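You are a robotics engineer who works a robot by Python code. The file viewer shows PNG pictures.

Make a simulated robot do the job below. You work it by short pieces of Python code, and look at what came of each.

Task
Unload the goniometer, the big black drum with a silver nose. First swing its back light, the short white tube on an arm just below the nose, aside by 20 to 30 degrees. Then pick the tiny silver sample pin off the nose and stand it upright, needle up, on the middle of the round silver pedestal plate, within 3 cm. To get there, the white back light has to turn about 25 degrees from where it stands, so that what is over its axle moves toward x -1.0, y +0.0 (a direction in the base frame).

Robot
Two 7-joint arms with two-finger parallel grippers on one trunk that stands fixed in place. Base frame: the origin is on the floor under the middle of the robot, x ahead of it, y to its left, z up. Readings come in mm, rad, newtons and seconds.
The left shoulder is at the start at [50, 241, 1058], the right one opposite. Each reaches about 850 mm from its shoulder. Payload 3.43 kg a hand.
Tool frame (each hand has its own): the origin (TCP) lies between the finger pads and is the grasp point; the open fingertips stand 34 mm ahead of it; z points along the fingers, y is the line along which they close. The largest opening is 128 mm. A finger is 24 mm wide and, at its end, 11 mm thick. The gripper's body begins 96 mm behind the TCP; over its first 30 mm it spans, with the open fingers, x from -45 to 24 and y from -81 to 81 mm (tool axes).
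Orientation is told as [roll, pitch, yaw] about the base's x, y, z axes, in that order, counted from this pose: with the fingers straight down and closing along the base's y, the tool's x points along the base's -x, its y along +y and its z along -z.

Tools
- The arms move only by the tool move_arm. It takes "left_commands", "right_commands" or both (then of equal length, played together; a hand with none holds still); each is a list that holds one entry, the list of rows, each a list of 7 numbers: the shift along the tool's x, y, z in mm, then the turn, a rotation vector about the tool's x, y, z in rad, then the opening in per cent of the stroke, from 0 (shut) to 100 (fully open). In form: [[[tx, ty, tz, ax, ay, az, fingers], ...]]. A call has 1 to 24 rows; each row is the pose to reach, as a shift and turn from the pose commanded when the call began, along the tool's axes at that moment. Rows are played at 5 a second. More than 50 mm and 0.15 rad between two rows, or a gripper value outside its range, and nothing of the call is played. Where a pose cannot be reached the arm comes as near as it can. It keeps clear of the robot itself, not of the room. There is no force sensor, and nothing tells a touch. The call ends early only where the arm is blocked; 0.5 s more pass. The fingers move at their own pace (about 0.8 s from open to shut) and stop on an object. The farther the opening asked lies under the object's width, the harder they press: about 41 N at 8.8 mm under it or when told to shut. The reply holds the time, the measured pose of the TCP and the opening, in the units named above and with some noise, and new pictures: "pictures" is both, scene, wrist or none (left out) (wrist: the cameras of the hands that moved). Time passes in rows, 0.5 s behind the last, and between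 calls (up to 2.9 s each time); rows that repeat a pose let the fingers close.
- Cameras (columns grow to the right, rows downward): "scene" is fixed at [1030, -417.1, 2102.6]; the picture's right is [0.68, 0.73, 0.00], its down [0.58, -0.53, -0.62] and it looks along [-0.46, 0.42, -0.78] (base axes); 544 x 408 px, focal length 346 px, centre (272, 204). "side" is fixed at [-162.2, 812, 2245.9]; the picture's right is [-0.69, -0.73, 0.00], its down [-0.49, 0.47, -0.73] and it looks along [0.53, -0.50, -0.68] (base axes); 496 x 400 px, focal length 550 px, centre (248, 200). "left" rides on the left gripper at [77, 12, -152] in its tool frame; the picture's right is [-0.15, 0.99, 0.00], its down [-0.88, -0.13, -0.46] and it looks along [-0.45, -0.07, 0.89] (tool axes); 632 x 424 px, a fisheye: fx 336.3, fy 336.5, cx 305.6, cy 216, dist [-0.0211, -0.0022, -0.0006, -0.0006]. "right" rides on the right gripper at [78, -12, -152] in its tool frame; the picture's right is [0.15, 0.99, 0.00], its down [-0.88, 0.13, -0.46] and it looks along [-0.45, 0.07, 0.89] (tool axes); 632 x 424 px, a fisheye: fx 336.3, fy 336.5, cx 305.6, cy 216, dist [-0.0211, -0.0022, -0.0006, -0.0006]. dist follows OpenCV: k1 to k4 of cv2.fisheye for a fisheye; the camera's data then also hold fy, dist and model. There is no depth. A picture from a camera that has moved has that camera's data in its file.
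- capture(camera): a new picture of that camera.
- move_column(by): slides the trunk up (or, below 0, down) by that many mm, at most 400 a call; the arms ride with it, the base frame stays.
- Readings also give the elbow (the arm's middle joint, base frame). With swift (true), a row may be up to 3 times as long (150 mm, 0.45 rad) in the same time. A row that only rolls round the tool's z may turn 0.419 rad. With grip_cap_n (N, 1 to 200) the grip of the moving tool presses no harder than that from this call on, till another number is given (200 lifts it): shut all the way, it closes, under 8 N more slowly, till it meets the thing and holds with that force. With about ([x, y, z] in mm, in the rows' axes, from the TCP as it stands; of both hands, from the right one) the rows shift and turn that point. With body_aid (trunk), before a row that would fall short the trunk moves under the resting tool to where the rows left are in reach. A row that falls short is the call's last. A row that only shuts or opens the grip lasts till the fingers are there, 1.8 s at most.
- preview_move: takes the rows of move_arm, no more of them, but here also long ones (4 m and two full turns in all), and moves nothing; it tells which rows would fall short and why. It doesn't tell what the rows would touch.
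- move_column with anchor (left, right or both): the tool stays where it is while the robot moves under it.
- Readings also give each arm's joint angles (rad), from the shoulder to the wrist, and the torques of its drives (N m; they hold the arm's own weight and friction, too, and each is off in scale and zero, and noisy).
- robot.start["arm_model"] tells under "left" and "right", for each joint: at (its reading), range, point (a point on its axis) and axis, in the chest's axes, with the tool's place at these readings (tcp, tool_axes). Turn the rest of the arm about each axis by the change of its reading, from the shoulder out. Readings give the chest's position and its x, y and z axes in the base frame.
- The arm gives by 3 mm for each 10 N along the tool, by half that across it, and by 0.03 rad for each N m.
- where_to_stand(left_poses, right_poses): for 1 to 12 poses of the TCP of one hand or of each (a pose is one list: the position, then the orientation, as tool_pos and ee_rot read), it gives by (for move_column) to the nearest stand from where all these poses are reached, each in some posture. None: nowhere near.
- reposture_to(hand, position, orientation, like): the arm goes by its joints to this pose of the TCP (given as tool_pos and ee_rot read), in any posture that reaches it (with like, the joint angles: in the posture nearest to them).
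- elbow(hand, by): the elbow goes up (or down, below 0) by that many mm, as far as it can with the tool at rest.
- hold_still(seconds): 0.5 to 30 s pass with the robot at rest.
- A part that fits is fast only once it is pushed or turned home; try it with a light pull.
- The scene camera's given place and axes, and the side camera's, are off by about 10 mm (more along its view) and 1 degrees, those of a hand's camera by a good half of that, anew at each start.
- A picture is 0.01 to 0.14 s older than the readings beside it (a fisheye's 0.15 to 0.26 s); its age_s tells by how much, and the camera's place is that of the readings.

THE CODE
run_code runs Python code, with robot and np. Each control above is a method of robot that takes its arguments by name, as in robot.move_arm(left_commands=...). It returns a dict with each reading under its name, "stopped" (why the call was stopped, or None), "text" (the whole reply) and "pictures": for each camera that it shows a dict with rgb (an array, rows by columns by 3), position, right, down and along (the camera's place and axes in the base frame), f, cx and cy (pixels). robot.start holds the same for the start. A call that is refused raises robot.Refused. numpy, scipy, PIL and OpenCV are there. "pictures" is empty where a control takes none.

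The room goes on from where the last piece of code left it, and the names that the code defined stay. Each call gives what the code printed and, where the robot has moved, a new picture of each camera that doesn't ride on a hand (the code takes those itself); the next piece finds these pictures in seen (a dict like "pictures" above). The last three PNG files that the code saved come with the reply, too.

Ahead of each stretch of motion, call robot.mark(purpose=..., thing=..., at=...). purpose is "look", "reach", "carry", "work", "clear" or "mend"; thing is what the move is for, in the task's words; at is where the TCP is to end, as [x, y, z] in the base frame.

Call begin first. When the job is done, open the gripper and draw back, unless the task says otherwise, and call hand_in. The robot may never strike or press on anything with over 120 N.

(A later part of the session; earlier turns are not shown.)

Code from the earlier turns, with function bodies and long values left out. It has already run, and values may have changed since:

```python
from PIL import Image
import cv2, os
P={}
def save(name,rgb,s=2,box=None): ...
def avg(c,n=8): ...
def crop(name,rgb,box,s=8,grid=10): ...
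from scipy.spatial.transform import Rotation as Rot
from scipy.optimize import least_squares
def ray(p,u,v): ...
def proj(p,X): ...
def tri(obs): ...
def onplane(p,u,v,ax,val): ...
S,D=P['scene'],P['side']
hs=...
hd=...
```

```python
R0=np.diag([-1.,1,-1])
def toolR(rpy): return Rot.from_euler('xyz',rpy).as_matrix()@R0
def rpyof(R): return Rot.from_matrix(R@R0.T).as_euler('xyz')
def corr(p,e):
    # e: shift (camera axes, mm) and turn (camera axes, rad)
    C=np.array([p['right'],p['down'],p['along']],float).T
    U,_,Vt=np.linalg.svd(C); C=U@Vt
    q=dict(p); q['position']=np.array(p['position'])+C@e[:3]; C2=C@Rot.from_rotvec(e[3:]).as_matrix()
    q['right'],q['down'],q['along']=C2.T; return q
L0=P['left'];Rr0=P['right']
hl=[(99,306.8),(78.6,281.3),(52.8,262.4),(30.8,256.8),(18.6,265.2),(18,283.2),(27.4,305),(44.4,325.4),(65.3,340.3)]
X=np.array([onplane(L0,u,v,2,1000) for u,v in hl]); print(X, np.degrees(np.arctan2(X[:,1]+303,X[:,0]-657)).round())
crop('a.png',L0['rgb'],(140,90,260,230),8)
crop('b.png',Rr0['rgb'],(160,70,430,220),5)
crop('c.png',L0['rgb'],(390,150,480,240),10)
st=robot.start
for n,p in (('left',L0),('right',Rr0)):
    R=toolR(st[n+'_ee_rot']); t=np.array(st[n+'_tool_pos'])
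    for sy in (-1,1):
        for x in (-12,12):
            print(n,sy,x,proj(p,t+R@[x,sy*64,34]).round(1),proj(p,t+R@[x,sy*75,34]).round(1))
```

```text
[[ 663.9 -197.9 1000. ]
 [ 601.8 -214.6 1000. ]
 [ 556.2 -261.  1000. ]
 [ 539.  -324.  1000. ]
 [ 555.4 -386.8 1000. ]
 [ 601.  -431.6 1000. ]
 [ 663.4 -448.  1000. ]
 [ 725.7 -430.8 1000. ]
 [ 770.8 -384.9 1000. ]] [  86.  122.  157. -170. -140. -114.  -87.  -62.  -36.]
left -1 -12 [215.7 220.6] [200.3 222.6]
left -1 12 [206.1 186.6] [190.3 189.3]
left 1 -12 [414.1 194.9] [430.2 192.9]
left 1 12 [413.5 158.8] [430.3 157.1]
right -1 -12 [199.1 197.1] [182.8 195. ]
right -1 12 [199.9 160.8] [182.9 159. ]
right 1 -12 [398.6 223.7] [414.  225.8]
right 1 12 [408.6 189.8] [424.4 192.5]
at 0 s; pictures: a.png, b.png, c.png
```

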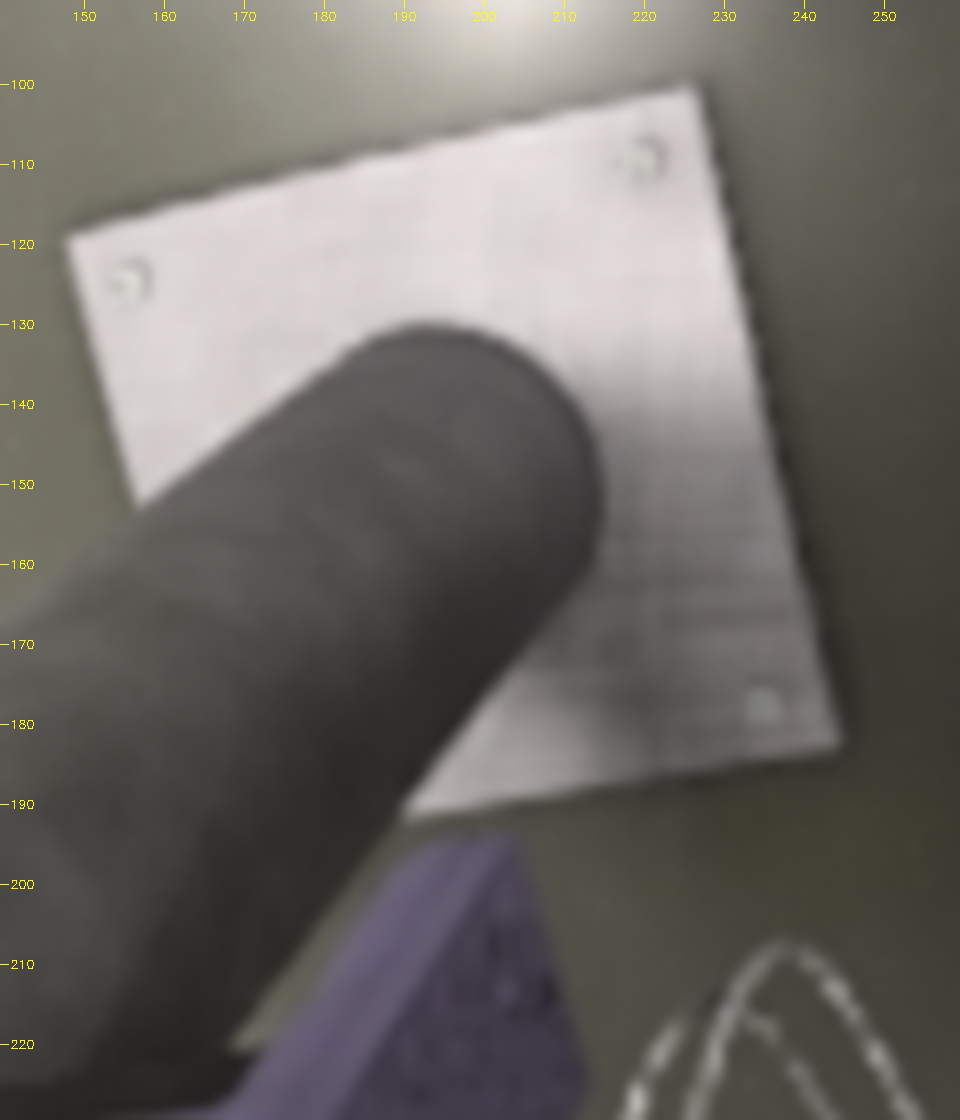

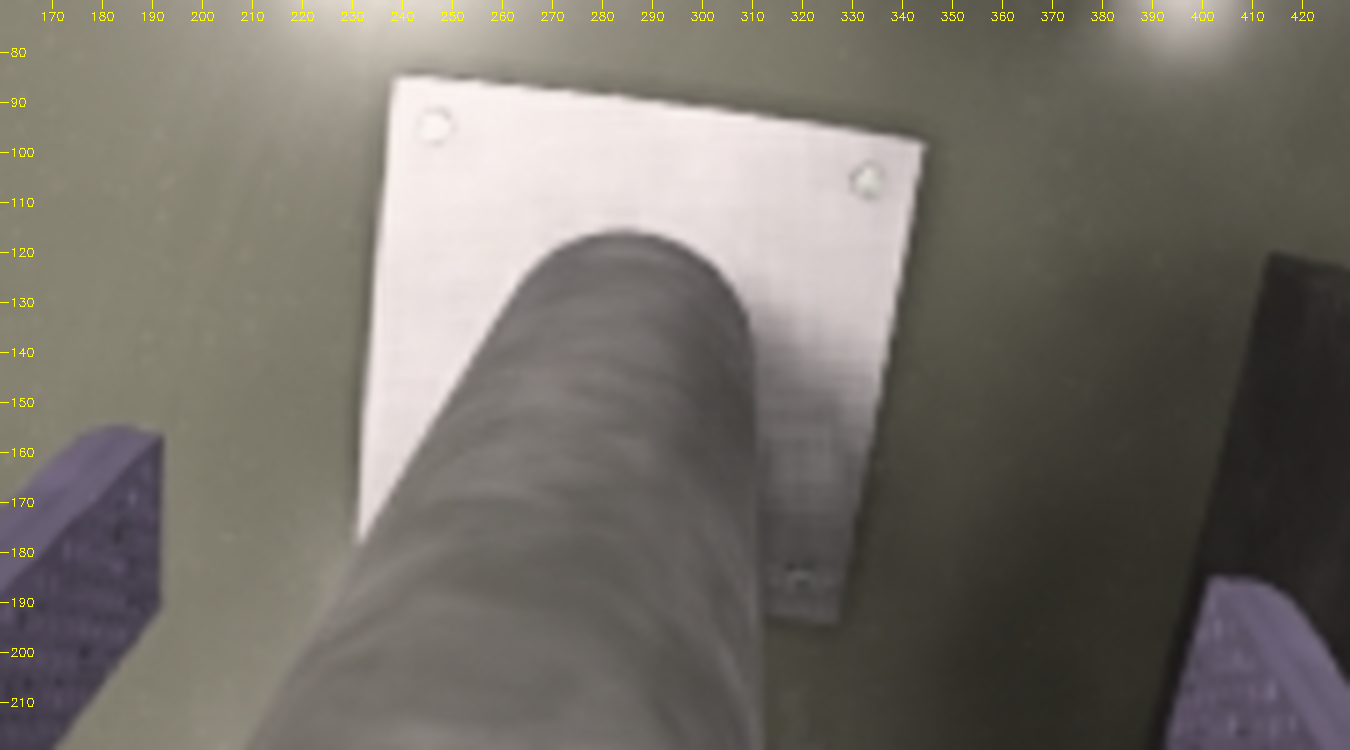

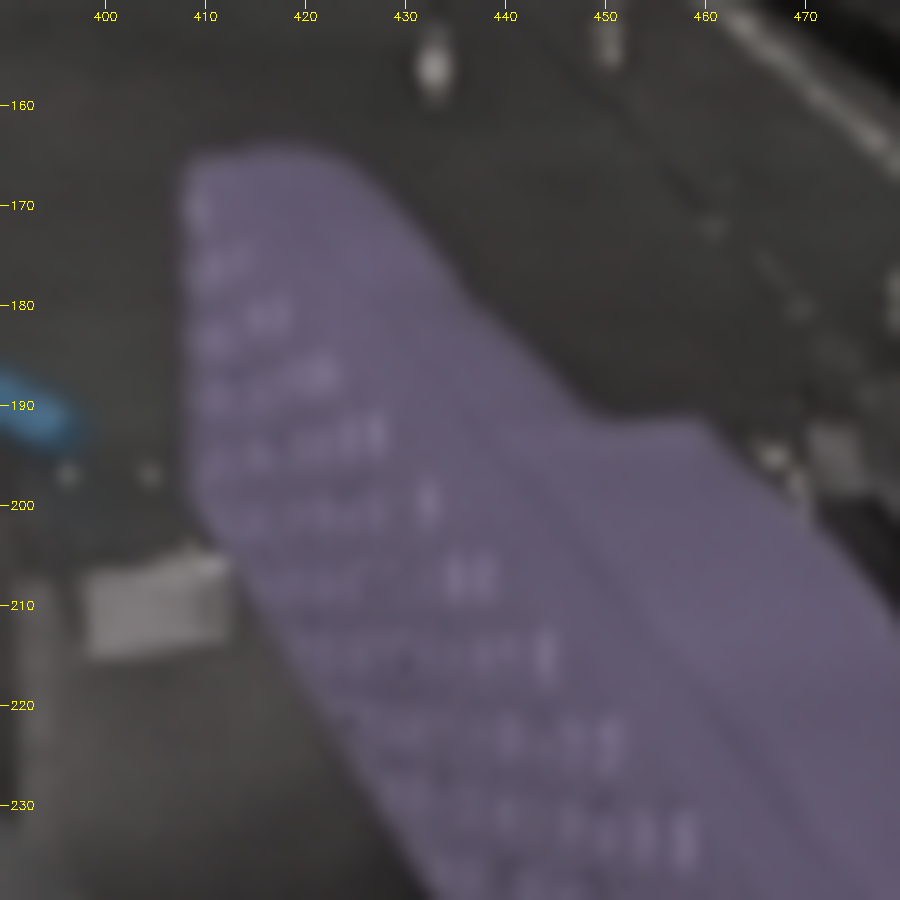

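```python
RL=toolR(st['left_ee_rot']); tL=np.array(st['left_tool_pos']); RR=toolR(st['right_ee_rot']); tR=np.array(st['right_tool_pos'])
# observations: (camera key, picture, point name or fixed xyz, u, v, sigma)
OBS=[]
def add(c,p,n,u,v,s=.5): OBS.append((c,p,n,u,v,s))
for (u,v),a in zip(hs,[150,120,90,60,30,0,-30,-60,-90,-120,-150,180]): add('scene',S,('h',a),u,v,.3)
for (u,v),a in zip(hd,[-30,-60,-90,-120,-150,180,150,120,90,60,30,0]): add('side',D,('h',a),u,v,.3)
for (u,v),a in zip(hl,[90,120,150,180,-150,-120,-90,-60,-30]): add('left',L0,('h',a),u,v,.4)
add('left',L0,tL+RL@[12,-64,34],203.7,193.8,1); add('left',L0,tL+RL@[-12,-64,34],213.3,226,1.5)
add('left',L0,tL+RL@[12,64,34],407.8,165.3,1); add('left',L0,tL+RL@[-12,64,34],408.5,200,1.5)
add('right',Rr0,tR+RR@[12,-64,34],192.3,156.6,1); add('right',Rr0,tR+RR@[-12,-64,34],191.8,191,1.5)
add('right',Rr0,tR+RR@[12,64,34],401.3,184.8,1); add('right',Rr0,tR+RR@[-12,64,34],393,218,1.5)
add('scene',S,tL+RL@[0,69,33],301.2,158.0,1); add('scene',S,tL+RL@[0,-69,33],274.5,177,1); add('scene',S,tR+RR@[0,69,33],205.5,262,1.2)
add('side',D,tL+RL@[0,69,33],238.8,308,1); add('side',D,tR+RR@[0,69,33],360.3,252,1); add('side',D,tR+RR@[0,-69,33],388.3,229,1)
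add('left',L0,'b1',155.8,124.3,.7); add('left',L0,'b2',220.2,109.3,.7); add('left',L0,'b3',235,177.5,.7)
add('right',Rr0,'b1',246.5,94.7,.7); add('right',Rr0,'b2',333.2,105.5,.7); add('right',Rr0,'b3',320,185.5,1)
add('side',D,'b2',354,361,.7); add('side',D,'b3',257,359.7,.7)
add('scene',S,'b1',203.7,395.5,.8)
add('scene',S,'mouth',380,129.3,.7); add('side',D,'mouth',117.5,263,.7)
add('scene',S,'pink',371.5,144.5,.7); add('side',D,'pink',137,250.5,.7)
add('scene',S,'screw',387,144,.7); add('side',D,'screw',113,253.5,.7)
add('left',L0,'cube',586.5,362,1); add('side',D,'cube',101,291,1)
CAMS=['scene','side','left','right']
def BA(verbose=True):
    names=sorted({o[2] for o in OBS if isinstance(o[2],str)})
    x0=[np.zeros(24),[657,-303,1000,120,0]]+[tri([(o[1],o[3],o[4]) for o in OBS if isinstance(o[2],str) and o[2]==n])[0] for n in names]
    x0=np.concatenate(x0)
    def res(x):
        r=[]
        for c,p,n,u,v,s in OBS:
            e=x[6*CAMS.index(c):][:6]
            if isinstance(n,str): X=x[29+3*names.index(n):][:3]
            elif isinstance(n,tuple): a=np.radians(n[1])+x[28]; X=x[24:27]+x[27]*np.array([np.cos(a),np.sin(a),0])
            else: X=n
            r+=list((proj(corr(p,e),X)-[u,v])/s)
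        for i in range(4):
            k=1 if i<2 else .55
            r+=list(x[6*i:6*i+6]/(k*np.array([7,7,12,.012,.012,.012])))
        return np.array(r)
    sol=least_squares(res,x0,loss='soft_l1',x_scale='jac'); x=sol.x
    cov=np.linalg.inv(sol.jac.T@sol.jac); sd=np.sqrt(np.diag(cov))
    E={c:x[6*i:6*i+6] for i,c in enumerate(CAMS)}
    pts={n:x[29+3*i:32+3*i] for i,n in enumerate(names)}
    if verbose:
        for c in CAMS: print(c,E[c][:3].round(1),np.degrees(E[c][3:]).round(2))
        print('plate',x[24:29].round(2),sd[24:29].round(2))
        for i,n in enumerate(names): print(n,pts[n].round(1),sd[29+3*i:32+3*i].round(1))
        r=sol.fun[:2*len(OBS)].reshape(-1,2)
        for o,q in zip(OBS,r):
            if np.abs(q).max()>2: print('big',o[0],o[2],(q*o[5]).round(1))
    return E,pts,x[24:29]
E,PT,PL=BA()
Sc,Dc=corr(S,E['scene']),corr(D,E['side'])
print('tube back',tri([(Sc,392,130),(Dc,99.5,271)]))
for z in (1380,1400,1420): print(z,'nose tip',onplane(Dc,95.5,233,2,z), 'nose base',onplane(Dc,58,258,2,z), proj(Sc,onplane(Dc,95.5,233,2,z)))
```

```text
scene [-1.5 -1.8  3.4] [0.87 0.05 1.19]
side [2.4 4.8 0. ] [ 0.17 -0.24  0.26]
left [ 2.7 -4.9 -4.3] [-0.43  0.   -0.12]
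right [5.4 3.9 0.6] [ 0.25 -0.17  0.01]
plate [ 640.94 -284.39 1029.33  117.71   -0.  ] [2.35 2.62 2.44 0.6  0.  ]
b1 [ 482.6 -435.3   34.8] [ 4.2  5.7 14. ]
b2 [ 432.4 -164.4  398.3] [ 4.7  3.2 12.9]
b3 [ 790.9 -127.2   30.8] [ 7.5  5.4 16.6]
cube [ 625.   529.8 1254.4] [3.  2.7 2.6]
mouth [ 592.3  489.7 1349.7] [3.  2.8 3.1]
pink [ 609.1  429.8 1329.8] [2.9 2.7 3. ]
screw [ 641.7  472.5 1326.3] [3.  2.8 3. ]
big left b2 [-41.3   6.9]
big side b2 [-22.8   0.9]
tube back (array([ 614.6,  527.4, 1337. ]), [4.4, 4.4])
1380 nose tip [ 672.1  487.2 1380. ] nose base [ 663.4  582.8 1380. ] [402.08035265 133.42846625]
1400 nose tip [ 652.7  494.7 1400. ] nose base [ 644.1  588.1 1400. ] [399.89114439 124.64286048]
1420 nose tip [ 633.2  502.3 1420. ] nose base [ 624.9  593.4 1420. ] [397.68005212 115.77906006]
at 0 s; pictures: none, as the robot has not moved
```

```python
OBS=[(o[0],o[1],'b1',*o[3:]) if (o[0]=='side' and isinstance(o[2],str) and o[2]=='b2') else o for o in OBS]
E,PT,PL=BA()
Sc,Dc=corr(S,E['scene']),corr(D,E['side'])
print('tube back',tri([(Sc,392,130),(Dc,99.5,271)]))
for z in (1380,1400,1420): print(z,'nose tip',onplane(Dc,95.5,233,2,z), 'nose base',onplane(Dc,58,258,2,z), proj(Sc,onplane(Dc,95.5,233,2,z)), proj(Sc,onplane(Dc,58,258,2,z)))
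Dn=avg('side',24); Sn=avg('scene',24)
crop('a.png',Dn['rgb'],(60,195,130,260),16,5)
crop('b.png',Sn['rgb'],(385,100,455,160),16,5)
g=(255*(Dn['rgb']/255.)**.5).astype(np.uint8)
crop('c.png',g,(0,200,200,400),6)
```

```text
scene [-2.  -1.9  4.4] [0.85 0.05 1.2 ]
side [1.  5.9 2.8] [ 0.19 -0.18  0.22]
left [ 2.6 -4.8 -4.6] [-0.38  0.03 -0.09]
right [5.5 3.7 0.7] [ 0.19 -0.22  0.05]
plate [ 640.6  -284.54 1028.92  117.64   -0.  ] [2.36 2.67 2.43 0.61 0.  ]
b1 [ 482.7 -435.6   34.5] [ 3.9  5.5 11.8]
b2 [ 482.3 -128.4   31.6] [ 4.4  4.1 15.7]
b3 [ 790.  -127.8   32.5] [ 6.9  5.2 15.6]
cube [ 624.1  529.  1255. ] [3.  2.7 2.5]
mouth [ 591.8  489.2 1348.9] [3.  2.8 3. ]
pink [ 608.6  429.5 1329. ] [2.9 2.7 2.9]
screw [ 641.2  472.  1325.4] [3.  2.8 3. ]
tube back (array([ 614.1,  527. , 1336.2]), [4.5, 4.5])
1380 nose tip [ 670.5  487.1 1380. ] nose base [ 661.7  582.4 1380. ] [401.87203973 133.03429896] [415.62240618 118.94037739]
1400 nose tip [ 651.1  494.7 1400. ] nose base [ 642.5  587.8 1400. ] [399.700108   124.23062907] [413.26455707 110.7480664 ]
1420 nose tip [ 631.7  502.3 1420. ] nose base [ 623.3  593.1 1420. ] [397.51567004 115.37626668] [410.87276119 102.50797816]
at 0 s; pictures: a.png, b.png, c.png
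```

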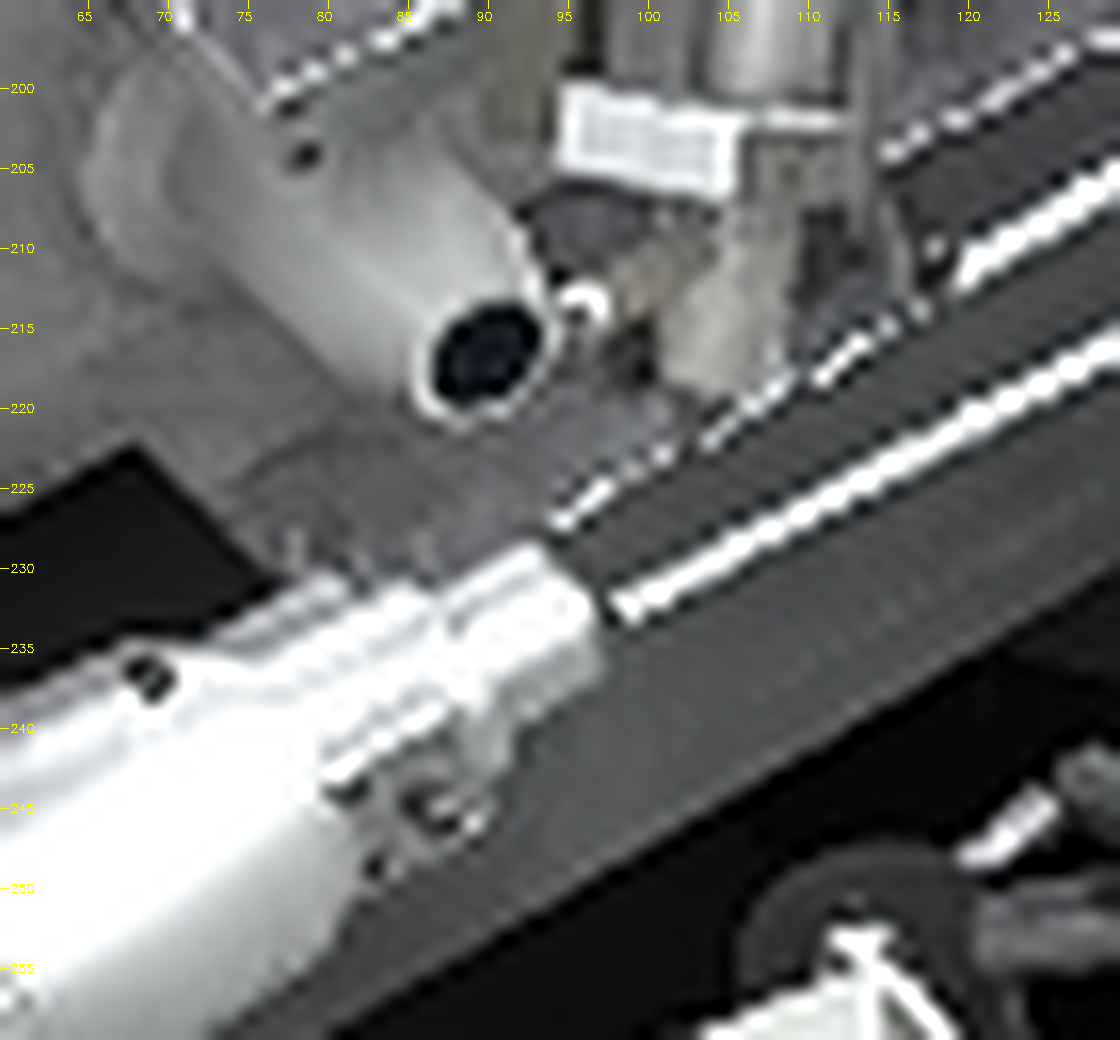

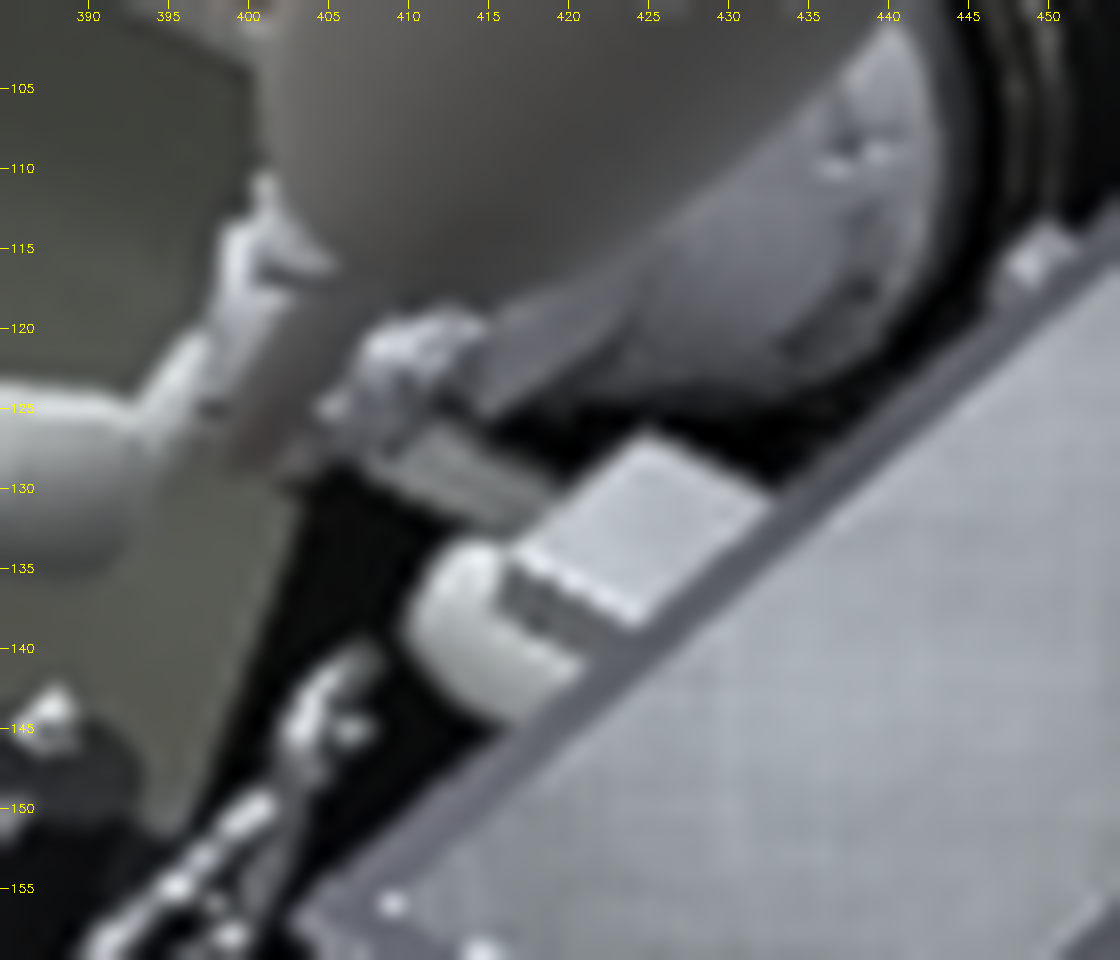

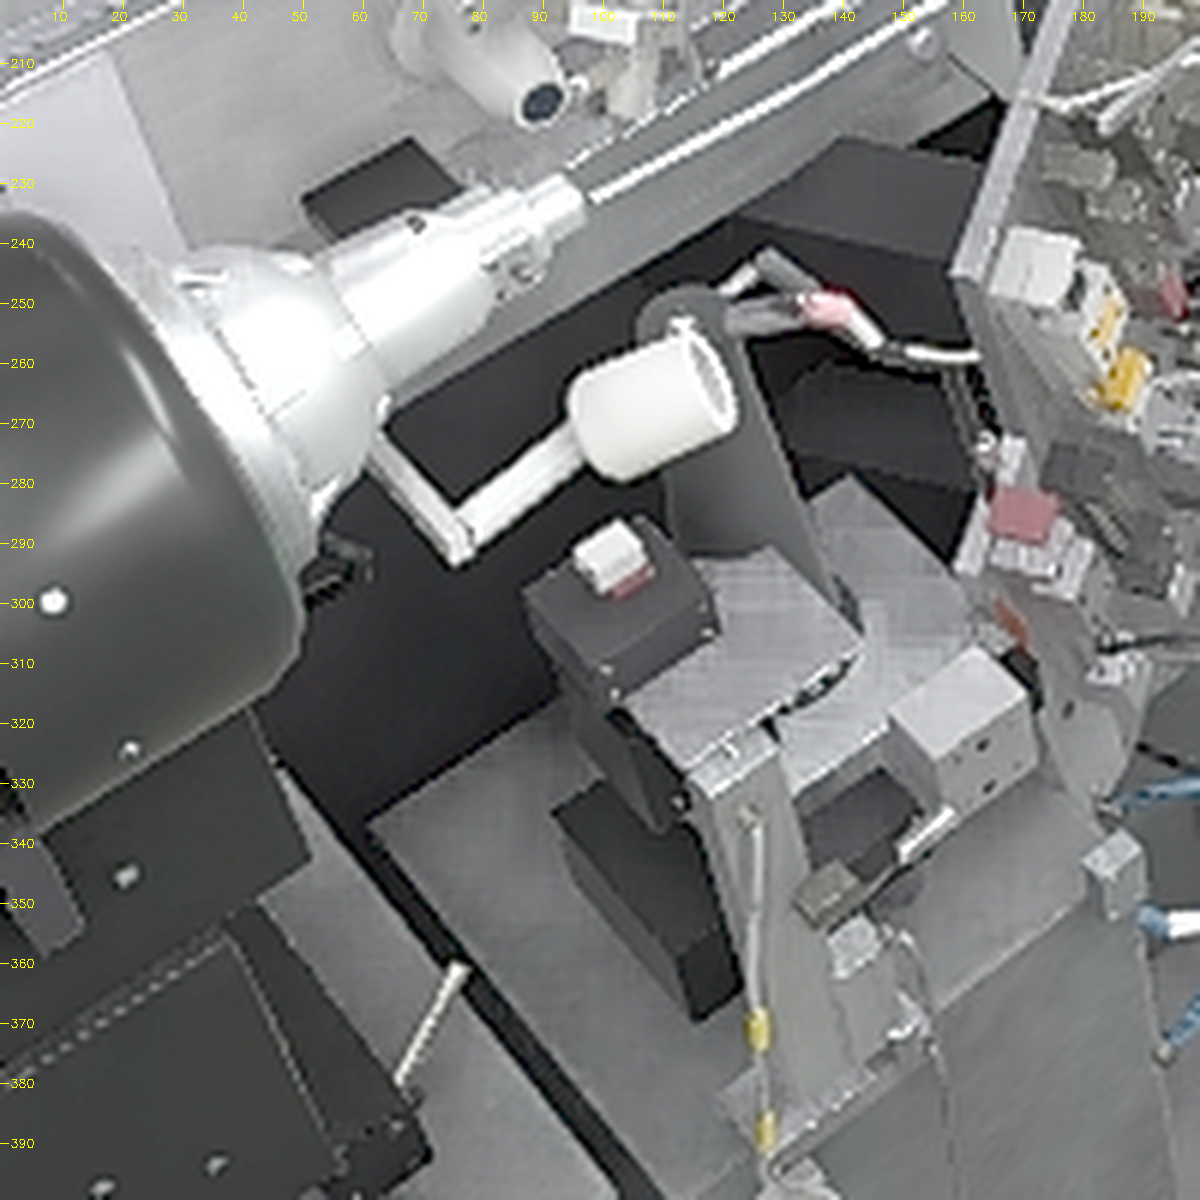

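```python
print('cabinet floor',onplane(Sc,248,237,2,0),onplane(Sc,298,191,2,0))
print('bracket top corner', tri([(Sc,347.5,161.5),(Dc,159,245)]))
print('cryo top', tri([(Sc,436,72),(Dc,137,33)]))
def pose_of(r,h): return np.array(r[h+'_tool_pos'],float), toolR(r[h+'_ee_rot'])
CMD={h:pose_of(st,h) for h in ('left','right')}
GRIP={'left':100.,'right':100.}
def frame(z,xhint):
    z=np.array(z,float); z/=np.linalg.norm(z); x=np.array(xhint,float); x-=z*(x@z); x/=np.linalg.norm(x); return np.array([x,np.cross(z,x),z]).T
def rows_of(h,poses):
    t0,Rc=CMD[h]; return [[*map(float,Rc.T@(t-t0)),*map(float,Rot.from_matrix(Rc.T@R).as_rotvec()),float(g)] for t,R,g in poses]
def ease(n,ramp=.25):
    s=np.linspace(0,1,401); v=np.minimum(1,np.minimum(s,1-s)/ramp+.05); c=np.cumsum(v); c=(c-c[0])/(c[-1]-c[0]); return np.interp(np.arange(1,n+1)/n,s,c)
def seg(h,t1,R1,g1,n,ctrl=None,start=None,ramp=.25):
    t0,Ra,g0=start if start is not None else (*CMD[h],GRIP[h]); t1=np.array(t1,float); rv=Rot.from_matrix(Ra.T@R1).as_rotvec(); out=[]
    for s in ease(n,ramp):
        t=t0+(t1-t0)*s if ctrl is None else (1-s)**2*t0+2*s*(1-s)*np.array(ctrl,float)+s*s*t1
        out.append((t,Ra@Rot.from_rotvec(rv*s).as_matrix(),g0+(g1-g0)*s))
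    return out
def steps(h,poses):
    pp=[(*CMD[h],0)]+list(poses)
    return max(np.linalg.norm(a[0]-b[0]) for a,b in zip(pp,pp[1:])).round(1), max(Rot.from_matrix(a[1].T@b[1]).magnitude() for a,b in zip(pp,pp[1:])).round(3)
def prev(**kw):
    r=robot.preview_move(**{h+'_commands':[rows_of(h,p)] for h,p in kw.items()}); print({h:steps(h,p) for h,p in kw.items()}); print(r['text']); return r
LOG=[]
def go(left=None,right=None,**kw):
    a={h:p for h,p in (('left',left),('right',right)) if p is not None}
    r=robot.move_arm(**{h+'_commands':[rows_of(h,p)] for h,p in a.items()},**kw)
    for h,p in a.items():
        CMD[h]=(p[-1][0],p[-1][1]); GRIP[h]=p[-1][2]; t,R=pose_of(r,h)
        print(h,'at',t,'err',(t-CMD[h][0]).round(1),np.degrees(Rot.from_matrix(R@CMD[h][1].T).as_rotvec()).round(2),'w',r[h+'_width'],'\n q',r[h+'_joint angles'],'tq',r[h+'_joint torques'],'elbow',r[h+'_elbow'])
    print('stopped',r['stopped'],'chest',r['chest position']); LOG.append(r); return r
def Rside(a,tilt=0):
    a=np.radians(a); b=np.radians(tilt); return frame([np.cos(a)*np.cos(b),np.sin(a)*np.cos(b),-np.sin(b)],[np.sin(a),-np.cos(a),0])
p1=seg('left',[470,430,1410],Rside(20,10),40,20)
prev(left=p1)
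def Rplate(hd,tilt):
    a=np.radians(hd); b=np.radians(tilt); return frame([np.cos(a)*np.cos(b),np.sin(a)*np.cos(b),-np.sin(b)],[0,0,1])
for tilt in (25,30,35,40):
    R=Rplate(-40,tilt); t=np.array([645,-290,1030])-R[:,2]*28
    R2=Rside(tilt); t2=np.array([660,490,1390])-R2[:,2]*28
    print(tilt,robot.where_to_stand(left_poses=[[*map(float,t),*map(float,rpyof(R))],[*map(float,t2),*map(float,rpyof(R2))]])['text'])
```

```text
cabinet floor [-134.1  413.3    0. ] [-188.5  997.4    0. ]
bracket top corner (array([ 596.9,  357.1, 1296.2]), [21.0, 21.0])
cryo top (array([ 782. ,  249.5, 1728.4]), [7.7, 7.7])
Traceback (most recent call last):
  File "code8", line 36, in <module>
    prev(left=p1)
    ~~~~^^^^^^^^^
  File "code8", line 24, in prev
    r=robot.preview_move(**{h+'_commands':[rows_of(h,p)] for h,p in kw.items()}); print({h:steps(h,p) for h,p in kw.items()}); print(r['text']); return r
                                                                                           ~~~~~^^^^^
  File "code8", line 22, in steps
    return max(np.linalg.norm(a[0]-b[0]) for a,b in zip(pp,pp[1:])).round(1), max(Rot.from_matrix(a[1].T@b[1]).magnitude() for a,b in zip(pp,pp[1:])).round(3)
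                                                                              ^^^^^^^^^^^^^^^^^^^^^^^^^^^^^^^^^^^^^^^^^^^^^^^^^^^^^^^^^^^^^^^^^^^^^^^^^^^^^
AttributeError: 'float' object has no attribute 'round'
at 0 s; pictures: scene, side
```

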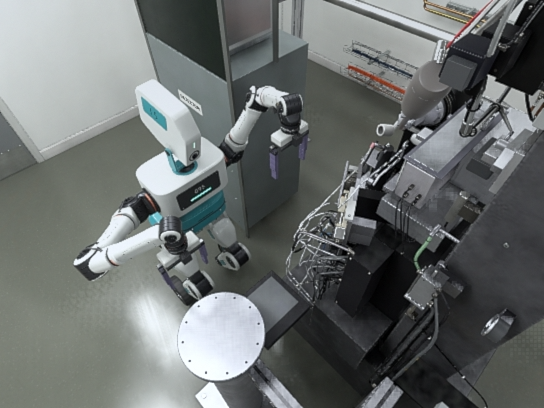

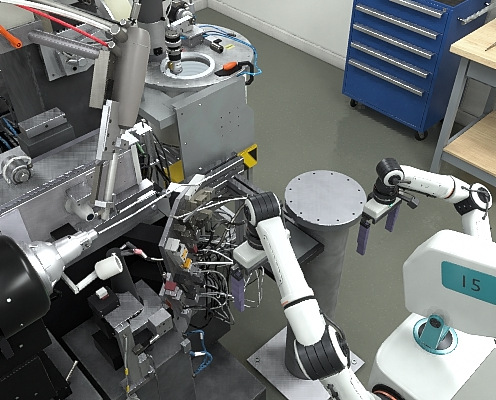

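```python
def steps(h,poses):
    pp=[(*CMD[h],0)]+list(poses)
    return round(float(max(np.linalg.norm(a[0]-b[0]) for a,b in zip(pp,pp[1:]))),1), round(float(max(Rot.from_matrix(a[1].T@b[1]).magnitude() for a,b in zip(pp,pp[1:]))),3)
r=prev(left=p1); print({k:v for k,v in r.items() if k not in('text','pictures')})
def Rplate(hd,tilt):
    a=np.radians(hd); b=np.radians(tilt); return frame([np.cos(a)*np.cos(b),np.sin(a)*np.cos(b),-np.sin(b)],[0,0,1])
for tilt in (25,30,35,40):
    R=Rplate(-40,tilt); t=np.array([645,-290,1030])-R[:,2]*28
    R2=Rside(tilt); t2=np.array([660,490,1390])-R2[:,2]*28
    print(tilt,robot.where_to_stand(left_poses=[[*map(float,t),*map(float,rpyof(R))],[*map(float,t2),*map(float,rpyof(R2))]])['text'])
AM=robot.start['arm_model']
def fk(h,q,chest=np.array([0,0,1057.])):
    m=AM[h]; R=np.eye(3); t=np.zeros(3); pts=[]
    for i in range(7):
        p=R@np.array(m['point'][i])+t; a=R@np.array(m['axis'][i]); a/=np.linalg.norm(a); pts.append(p+chest)
        Q=Rot.from_rotvec(a*(q[i]-m['at'][i])).as_matrix(); R=Q@R; t=Q@(t-p)+p
    return R@np.array(m['tcp'])+t+chest, R@np.array(m['tool_axes']).T, np.array(pts)
def ik(h,t,R,q0,chest=np.array([0,0,1057.]),w=1.):
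    lo,hi=np.array(AM[h]['range']).T; q0=np.clip(q0,lo+1e-4,hi-1e-4)
    def f(q):
        a,B,_=fk(h,q,chest); return np.r_[a-t,300*Rot.from_matrix(B@R.T).as_rotvec(),w*(q-q0)]
    s=least_squares(f,q0,bounds=(lo,hi)); return s.x,np.linalg.norm(s.fun[:6])
q=np.array(st['left_joint angles'])
for t,R,g in p1:
    q,e=ik('left',t,R,q); print(q.round(2),round(e,1),fk('left',q)[2][3].round())
```

```text
{'left': (16.7, 0.144)}
every row is in reach
{'stopped': None, 'every row is in reach': ''}
25 by: 100.0
30 by: 100.0
35 by: None
40 by: None
[ 2.84  0.34 -2.48  1.02 -0.5   2.   -2.76] 0.0 [ 154.  333. 1335.]
[ 2.85  0.36 -2.48  1.03 -0.5   1.98 -2.73] 0.0 [ 149.  338. 1335.]
[ 2.88  0.38 -2.5   1.04 -0.5   1.94 -2.69] 0.0 [ 141.  345. 1335.]
[ 2.92  0.42 -2.51  1.06 -0.5   1.89 -2.63] 0.0 [ 130.  356. 1335.]
[ 2.97  0.46 -2.53  1.09 -0.51  1.82 -2.55] 0.0 [ 115.  368. 1333.]
[ 2.97  0.56 -2.4   1.12 -0.63  1.78 -2.4 ] 0.0 [ 111.  395. 1320.]
[ 2.97  0.65 -2.29  1.16 -0.74  1.75 -2.26] 0.0 [ 108.  417. 1307.]
[ 2.97  0.72 -2.21  1.21 -0.85  1.7  -2.13] 0.0 [ 104.  435. 1294.]
[ 2.97  0.79 -2.13  1.26 -0.95  1.66 -2.  ] 0.0 [ 100.  450. 1282.]
[ 2.97  0.85 -2.07  1.31 -1.05  1.62 -1.88] 0.0 [  97.  462. 1270.]
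[ 2.97  0.9  -2.02  1.36 -1.15  1.57 -1.75] 0.0 [  95.  472. 1260.]
[ 2.97  0.94 -1.98  1.41 -1.26  1.53 -1.62] 0.0 [  92.  480. 1251.]
[ 2.97  0.97 -1.96  1.46 -1.36  1.49 -1.49] 0.0 [  91.  486. 1244.]
[ 2.97  0.99 -1.95  1.5  -1.46  1.45 -1.36] 0.0 [  89.  490. 1238.]
[ 2.97  1.   -1.94  1.54 -1.57  1.42 -1.22] 0.0 [  89.  493. 1235.]
[ 2.97  1.01 -1.95  1.56 -1.67  1.4  -1.08] 0.0 [  89.  493. 1234.]
[ 2.97  1.   -1.96  1.58 -1.75  1.38 -0.97] 0.0 [  89.  493. 1235.]
[ 2.97  1.   -1.97  1.59 -1.81  1.38 -0.89] 0.0 [  90.  491. 1237.]
[ 2.96  0.99 -1.98  1.59 -1.85  1.37 -0.84] 0.0 [  91.  490. 1238.]
[ 2.96  0.99 -1.98  1.59 -1.86  1.37 -0.82] 0.0 [  91.  490. 1238.]
at 0 s; pictures: scene, side
```

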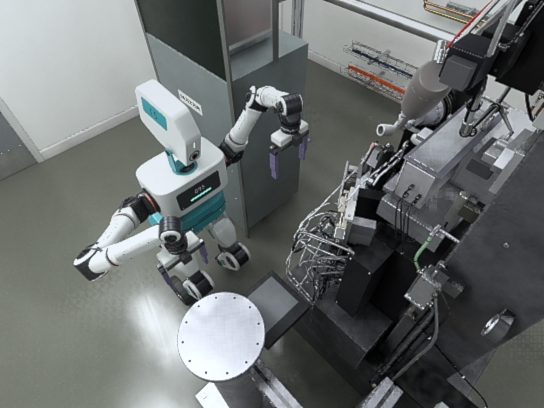

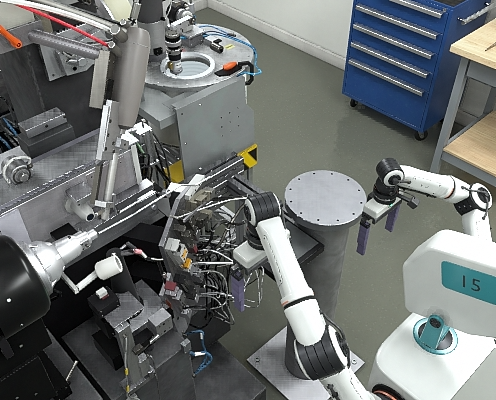

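```python
robot.mark(purpose='reach',thing='back light',at=[470,440,1405])
r=robot.move_column(by=100); print(r['text'])
for h in CMD: CMD[h]=(CMD[h][0]+[0,0,100],CMD[h][1])
p1=seg('left',[470,440,1405],Rside(25,10),100,21)
pv=prev(left=p1)
if 'every row is in reach' in pv['text'] and steps('left',p1)[1]<.15:
    r=go(left=p1)
    L1=avg('left',6); save('l.png',L1['rgb'],2)
```

```text
clock: 1.8
left_tool_pos: [405.4, 240.5, 1344.0]
left_ee_rot: [0.0, -0.001, -0.003]
left_width: 128.0
left_joint angles: [2.827, 0.328, -2.47, 1.018, -0.499, 2.012, -2.765]
left_joint torques: [11.1, -1.61, 2.61, -3.53, 0.1, 0.04, 0.0]
left_elbow: [157.8, 328.8, 1430.9]
right_tool_pos: [405.7, -241.7, 1162.2]
right_ee_rot: [0.001, 0.001, -0.001]
right_width: 128.0
right_joint angles: [2.054, 0.833, -1.417, 1.71, -1.141, 2.012, -2.14]
right_joint torques: [11.11, -2.75, 5.7, -1.82, 0.06, 0.08, -0.06]
right_elbow: [246.2, -456.7, 1261.5]
trunk travel left (down, up): [-329.0, 72.0]
chest position: [-0.0, -0.5, 1156.3]
chest axes: [[1.0, 0.0, -0.0002], [0.0, 1.0, 0.0001], [0.0002, -0.0001, 1.0]]
{'left': (13.3, 0.141)}
every row is in reach
left at [ 470.8  439.3 1404.2] err [ 0.8 -0.7 -0.8] [-0.32 -0.13  0.11] w 128.0 
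 q [2.583, 1.236, -1.656, 1.976, -2.161, 1.546, -0.634] tq [7.87, -5.44, 5.03, -2.02, -0.93, -0.9, 0.11] elbow [113.8, 528.1, 1262.3]
stopped None chest [0.1, 0.5, 1158.6]
at 6 s; pictures: scene, side, l.png
```

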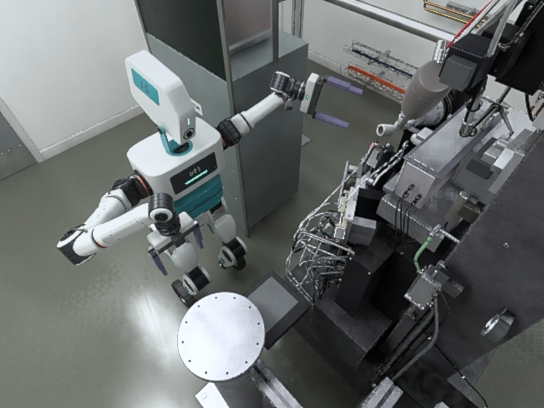

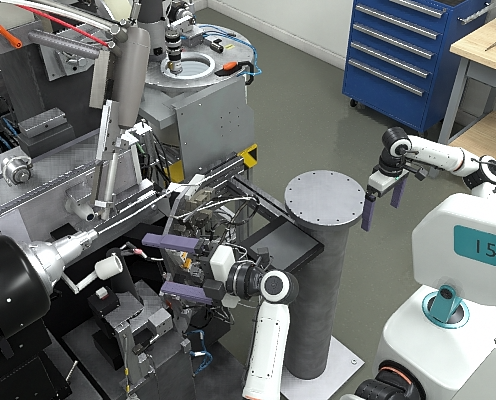

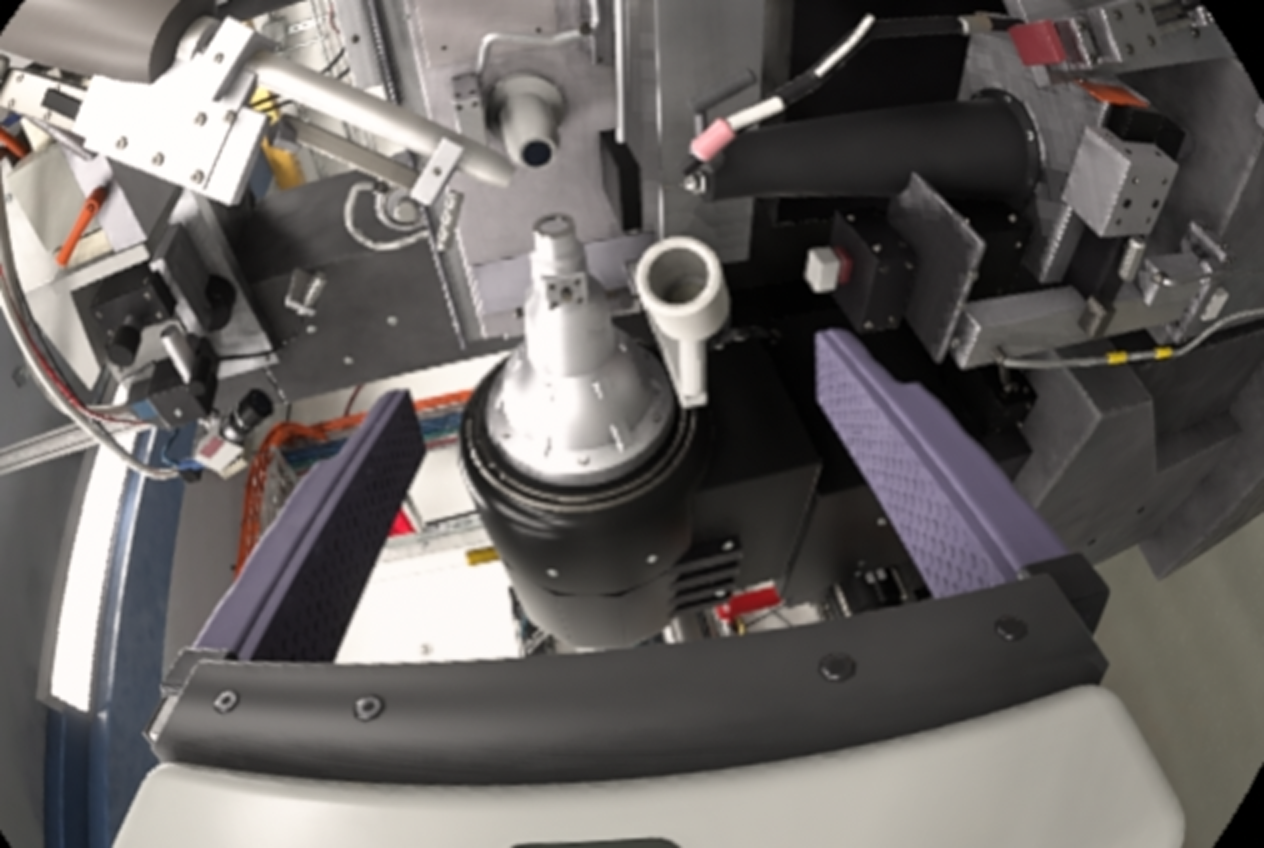

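```python
L1=avg('left',16); D1=avg('side',12); S1=avg('scene',12)
print({k:v for k,v in L1.items() if k!='rgb'})
crop('a.png',L1['rgb'],(230,55,400,235),7)
crop('b.png',L1['rgb'],(245,65,315,165),12,5)
g=(255*(L1['rgb']/255.)**.6).astype(np.uint8)
crop('c.png',g,(295,105,395,225),10,5)
```

```text
{'position': array([ 365.2,  304.2, 1420.3]), 'right': array([-0.2165,  0.0554, -0.9747]), 'down': array([-0.7604,  0.6166,  0.2039]), 'along': array([ 0.6122,  0.7854, -0.0914]), 'f': 336.3, 'cx': 305.6, 'cy': 216.0, 'fy': 336.5, 'dist': array([-0.0211, -0.0022, -0.0006, -0.0006]), 'model': 'fisheye', 'age_s': 0.153}
at 6 s; pictures: a.png, b.png, c.png
```

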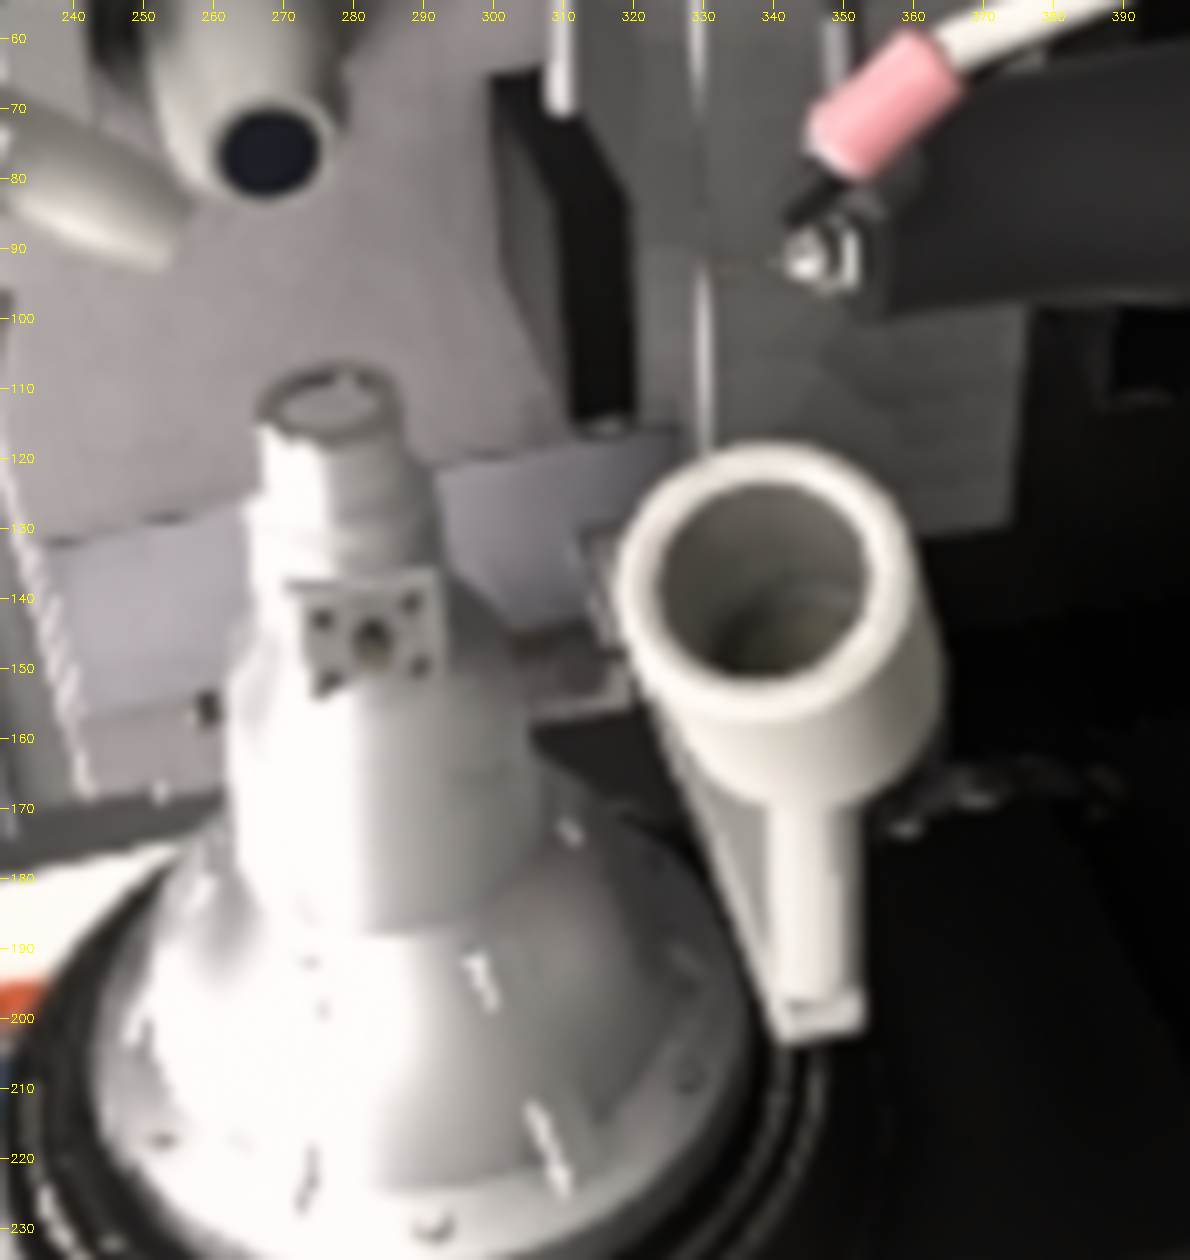

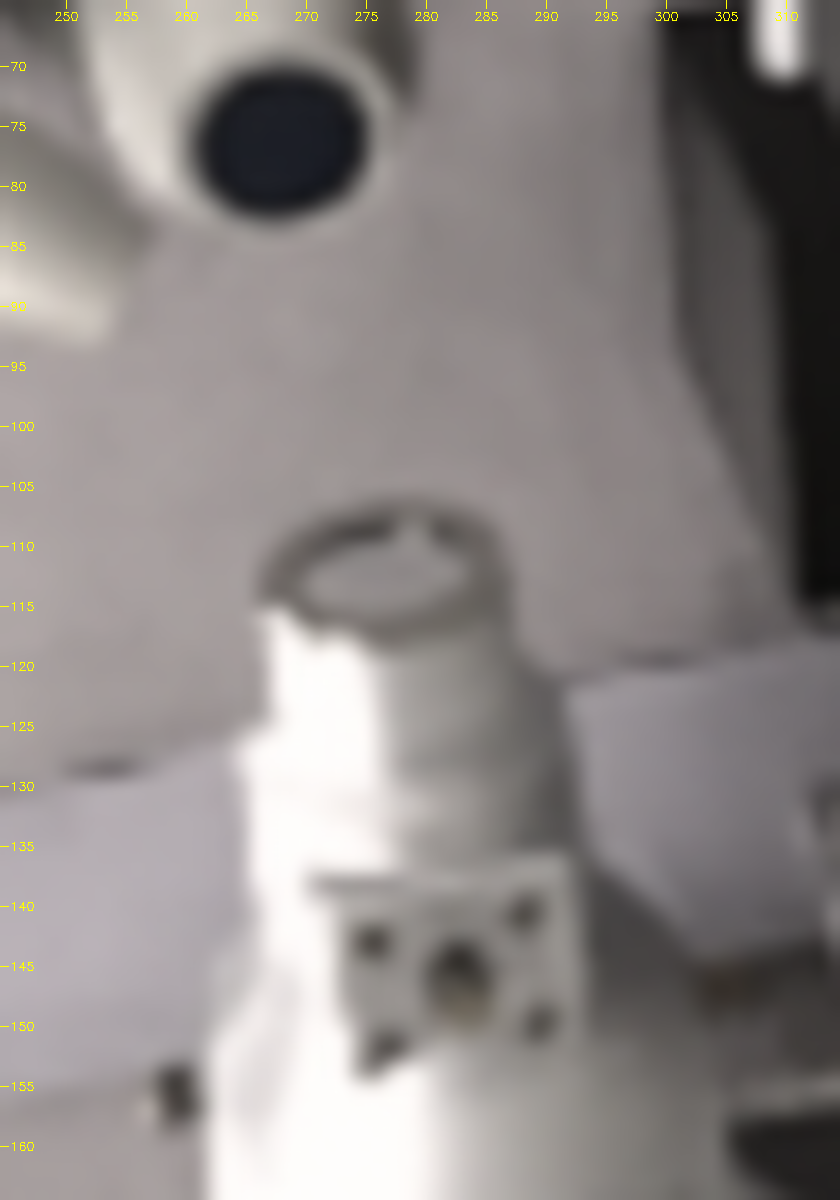

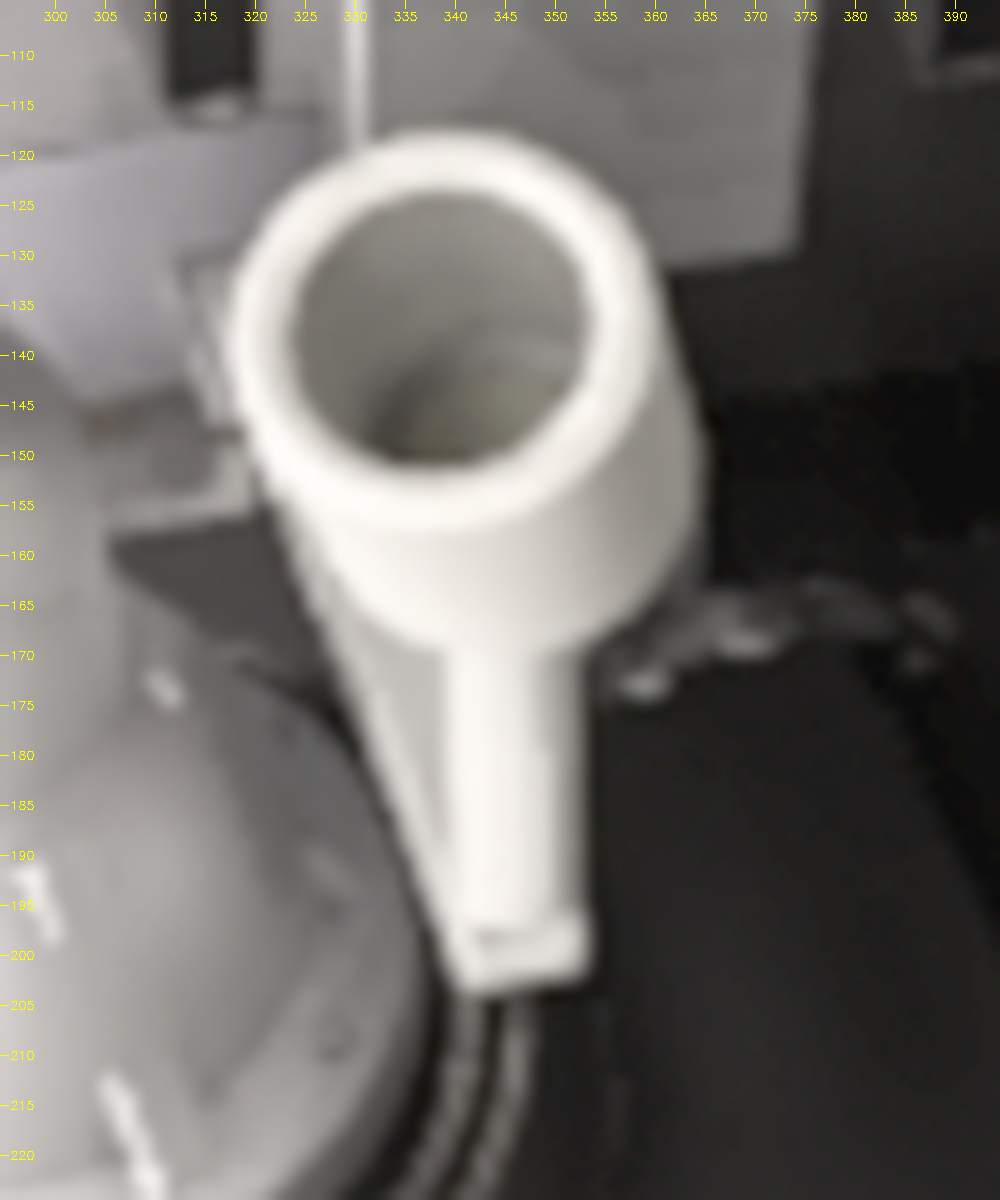

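```python
def avgf(c,n=8):
    acc=[];pos=[]
    for i in range(n):
        p=robot.capture(camera=c)['pictures'][c]; acc.append(p['rgb'].astype(float)); pos.append([p['position'],p['right'],p['down'],p['along']])
    p=dict(p); p['f32']=np.mean(acc,0); p['rgb']=p['f32'].round().astype(np.uint8); m=np.mean(pos,0)
    p['position'],p['right'],p['down'],p['along']=m; p['sd']=np.std(pos,0); return p
L1=avgf('left',30); print(L1['sd'])
def stretch(p,lo,hi): return np.clip((p['f32']-lo)/(hi-lo)*255,0,255).astype(np.uint8)
crop('a.png',stretch(L1,110,190),(250,75,305,135),16,5)
crop('b.png',D1['rgb'],(130,215,260,320),8,10)
crop('c.png',S1['rgb'],(290,60,420,160),8,10)
```

```text
[[5.68434189e-14 0.00000000e+00 2.27373675e-13]
 [5.55111512e-17 3.46944695e-17 4.44089210e-16]
 [3.33066907e-16 1.11022302e-16 0.00000000e+00]
 [0.00000000e+00 4.44089210e-16 1.38777878e-17]]
at 6 s; pictures: a.png, b.png, c.png
```

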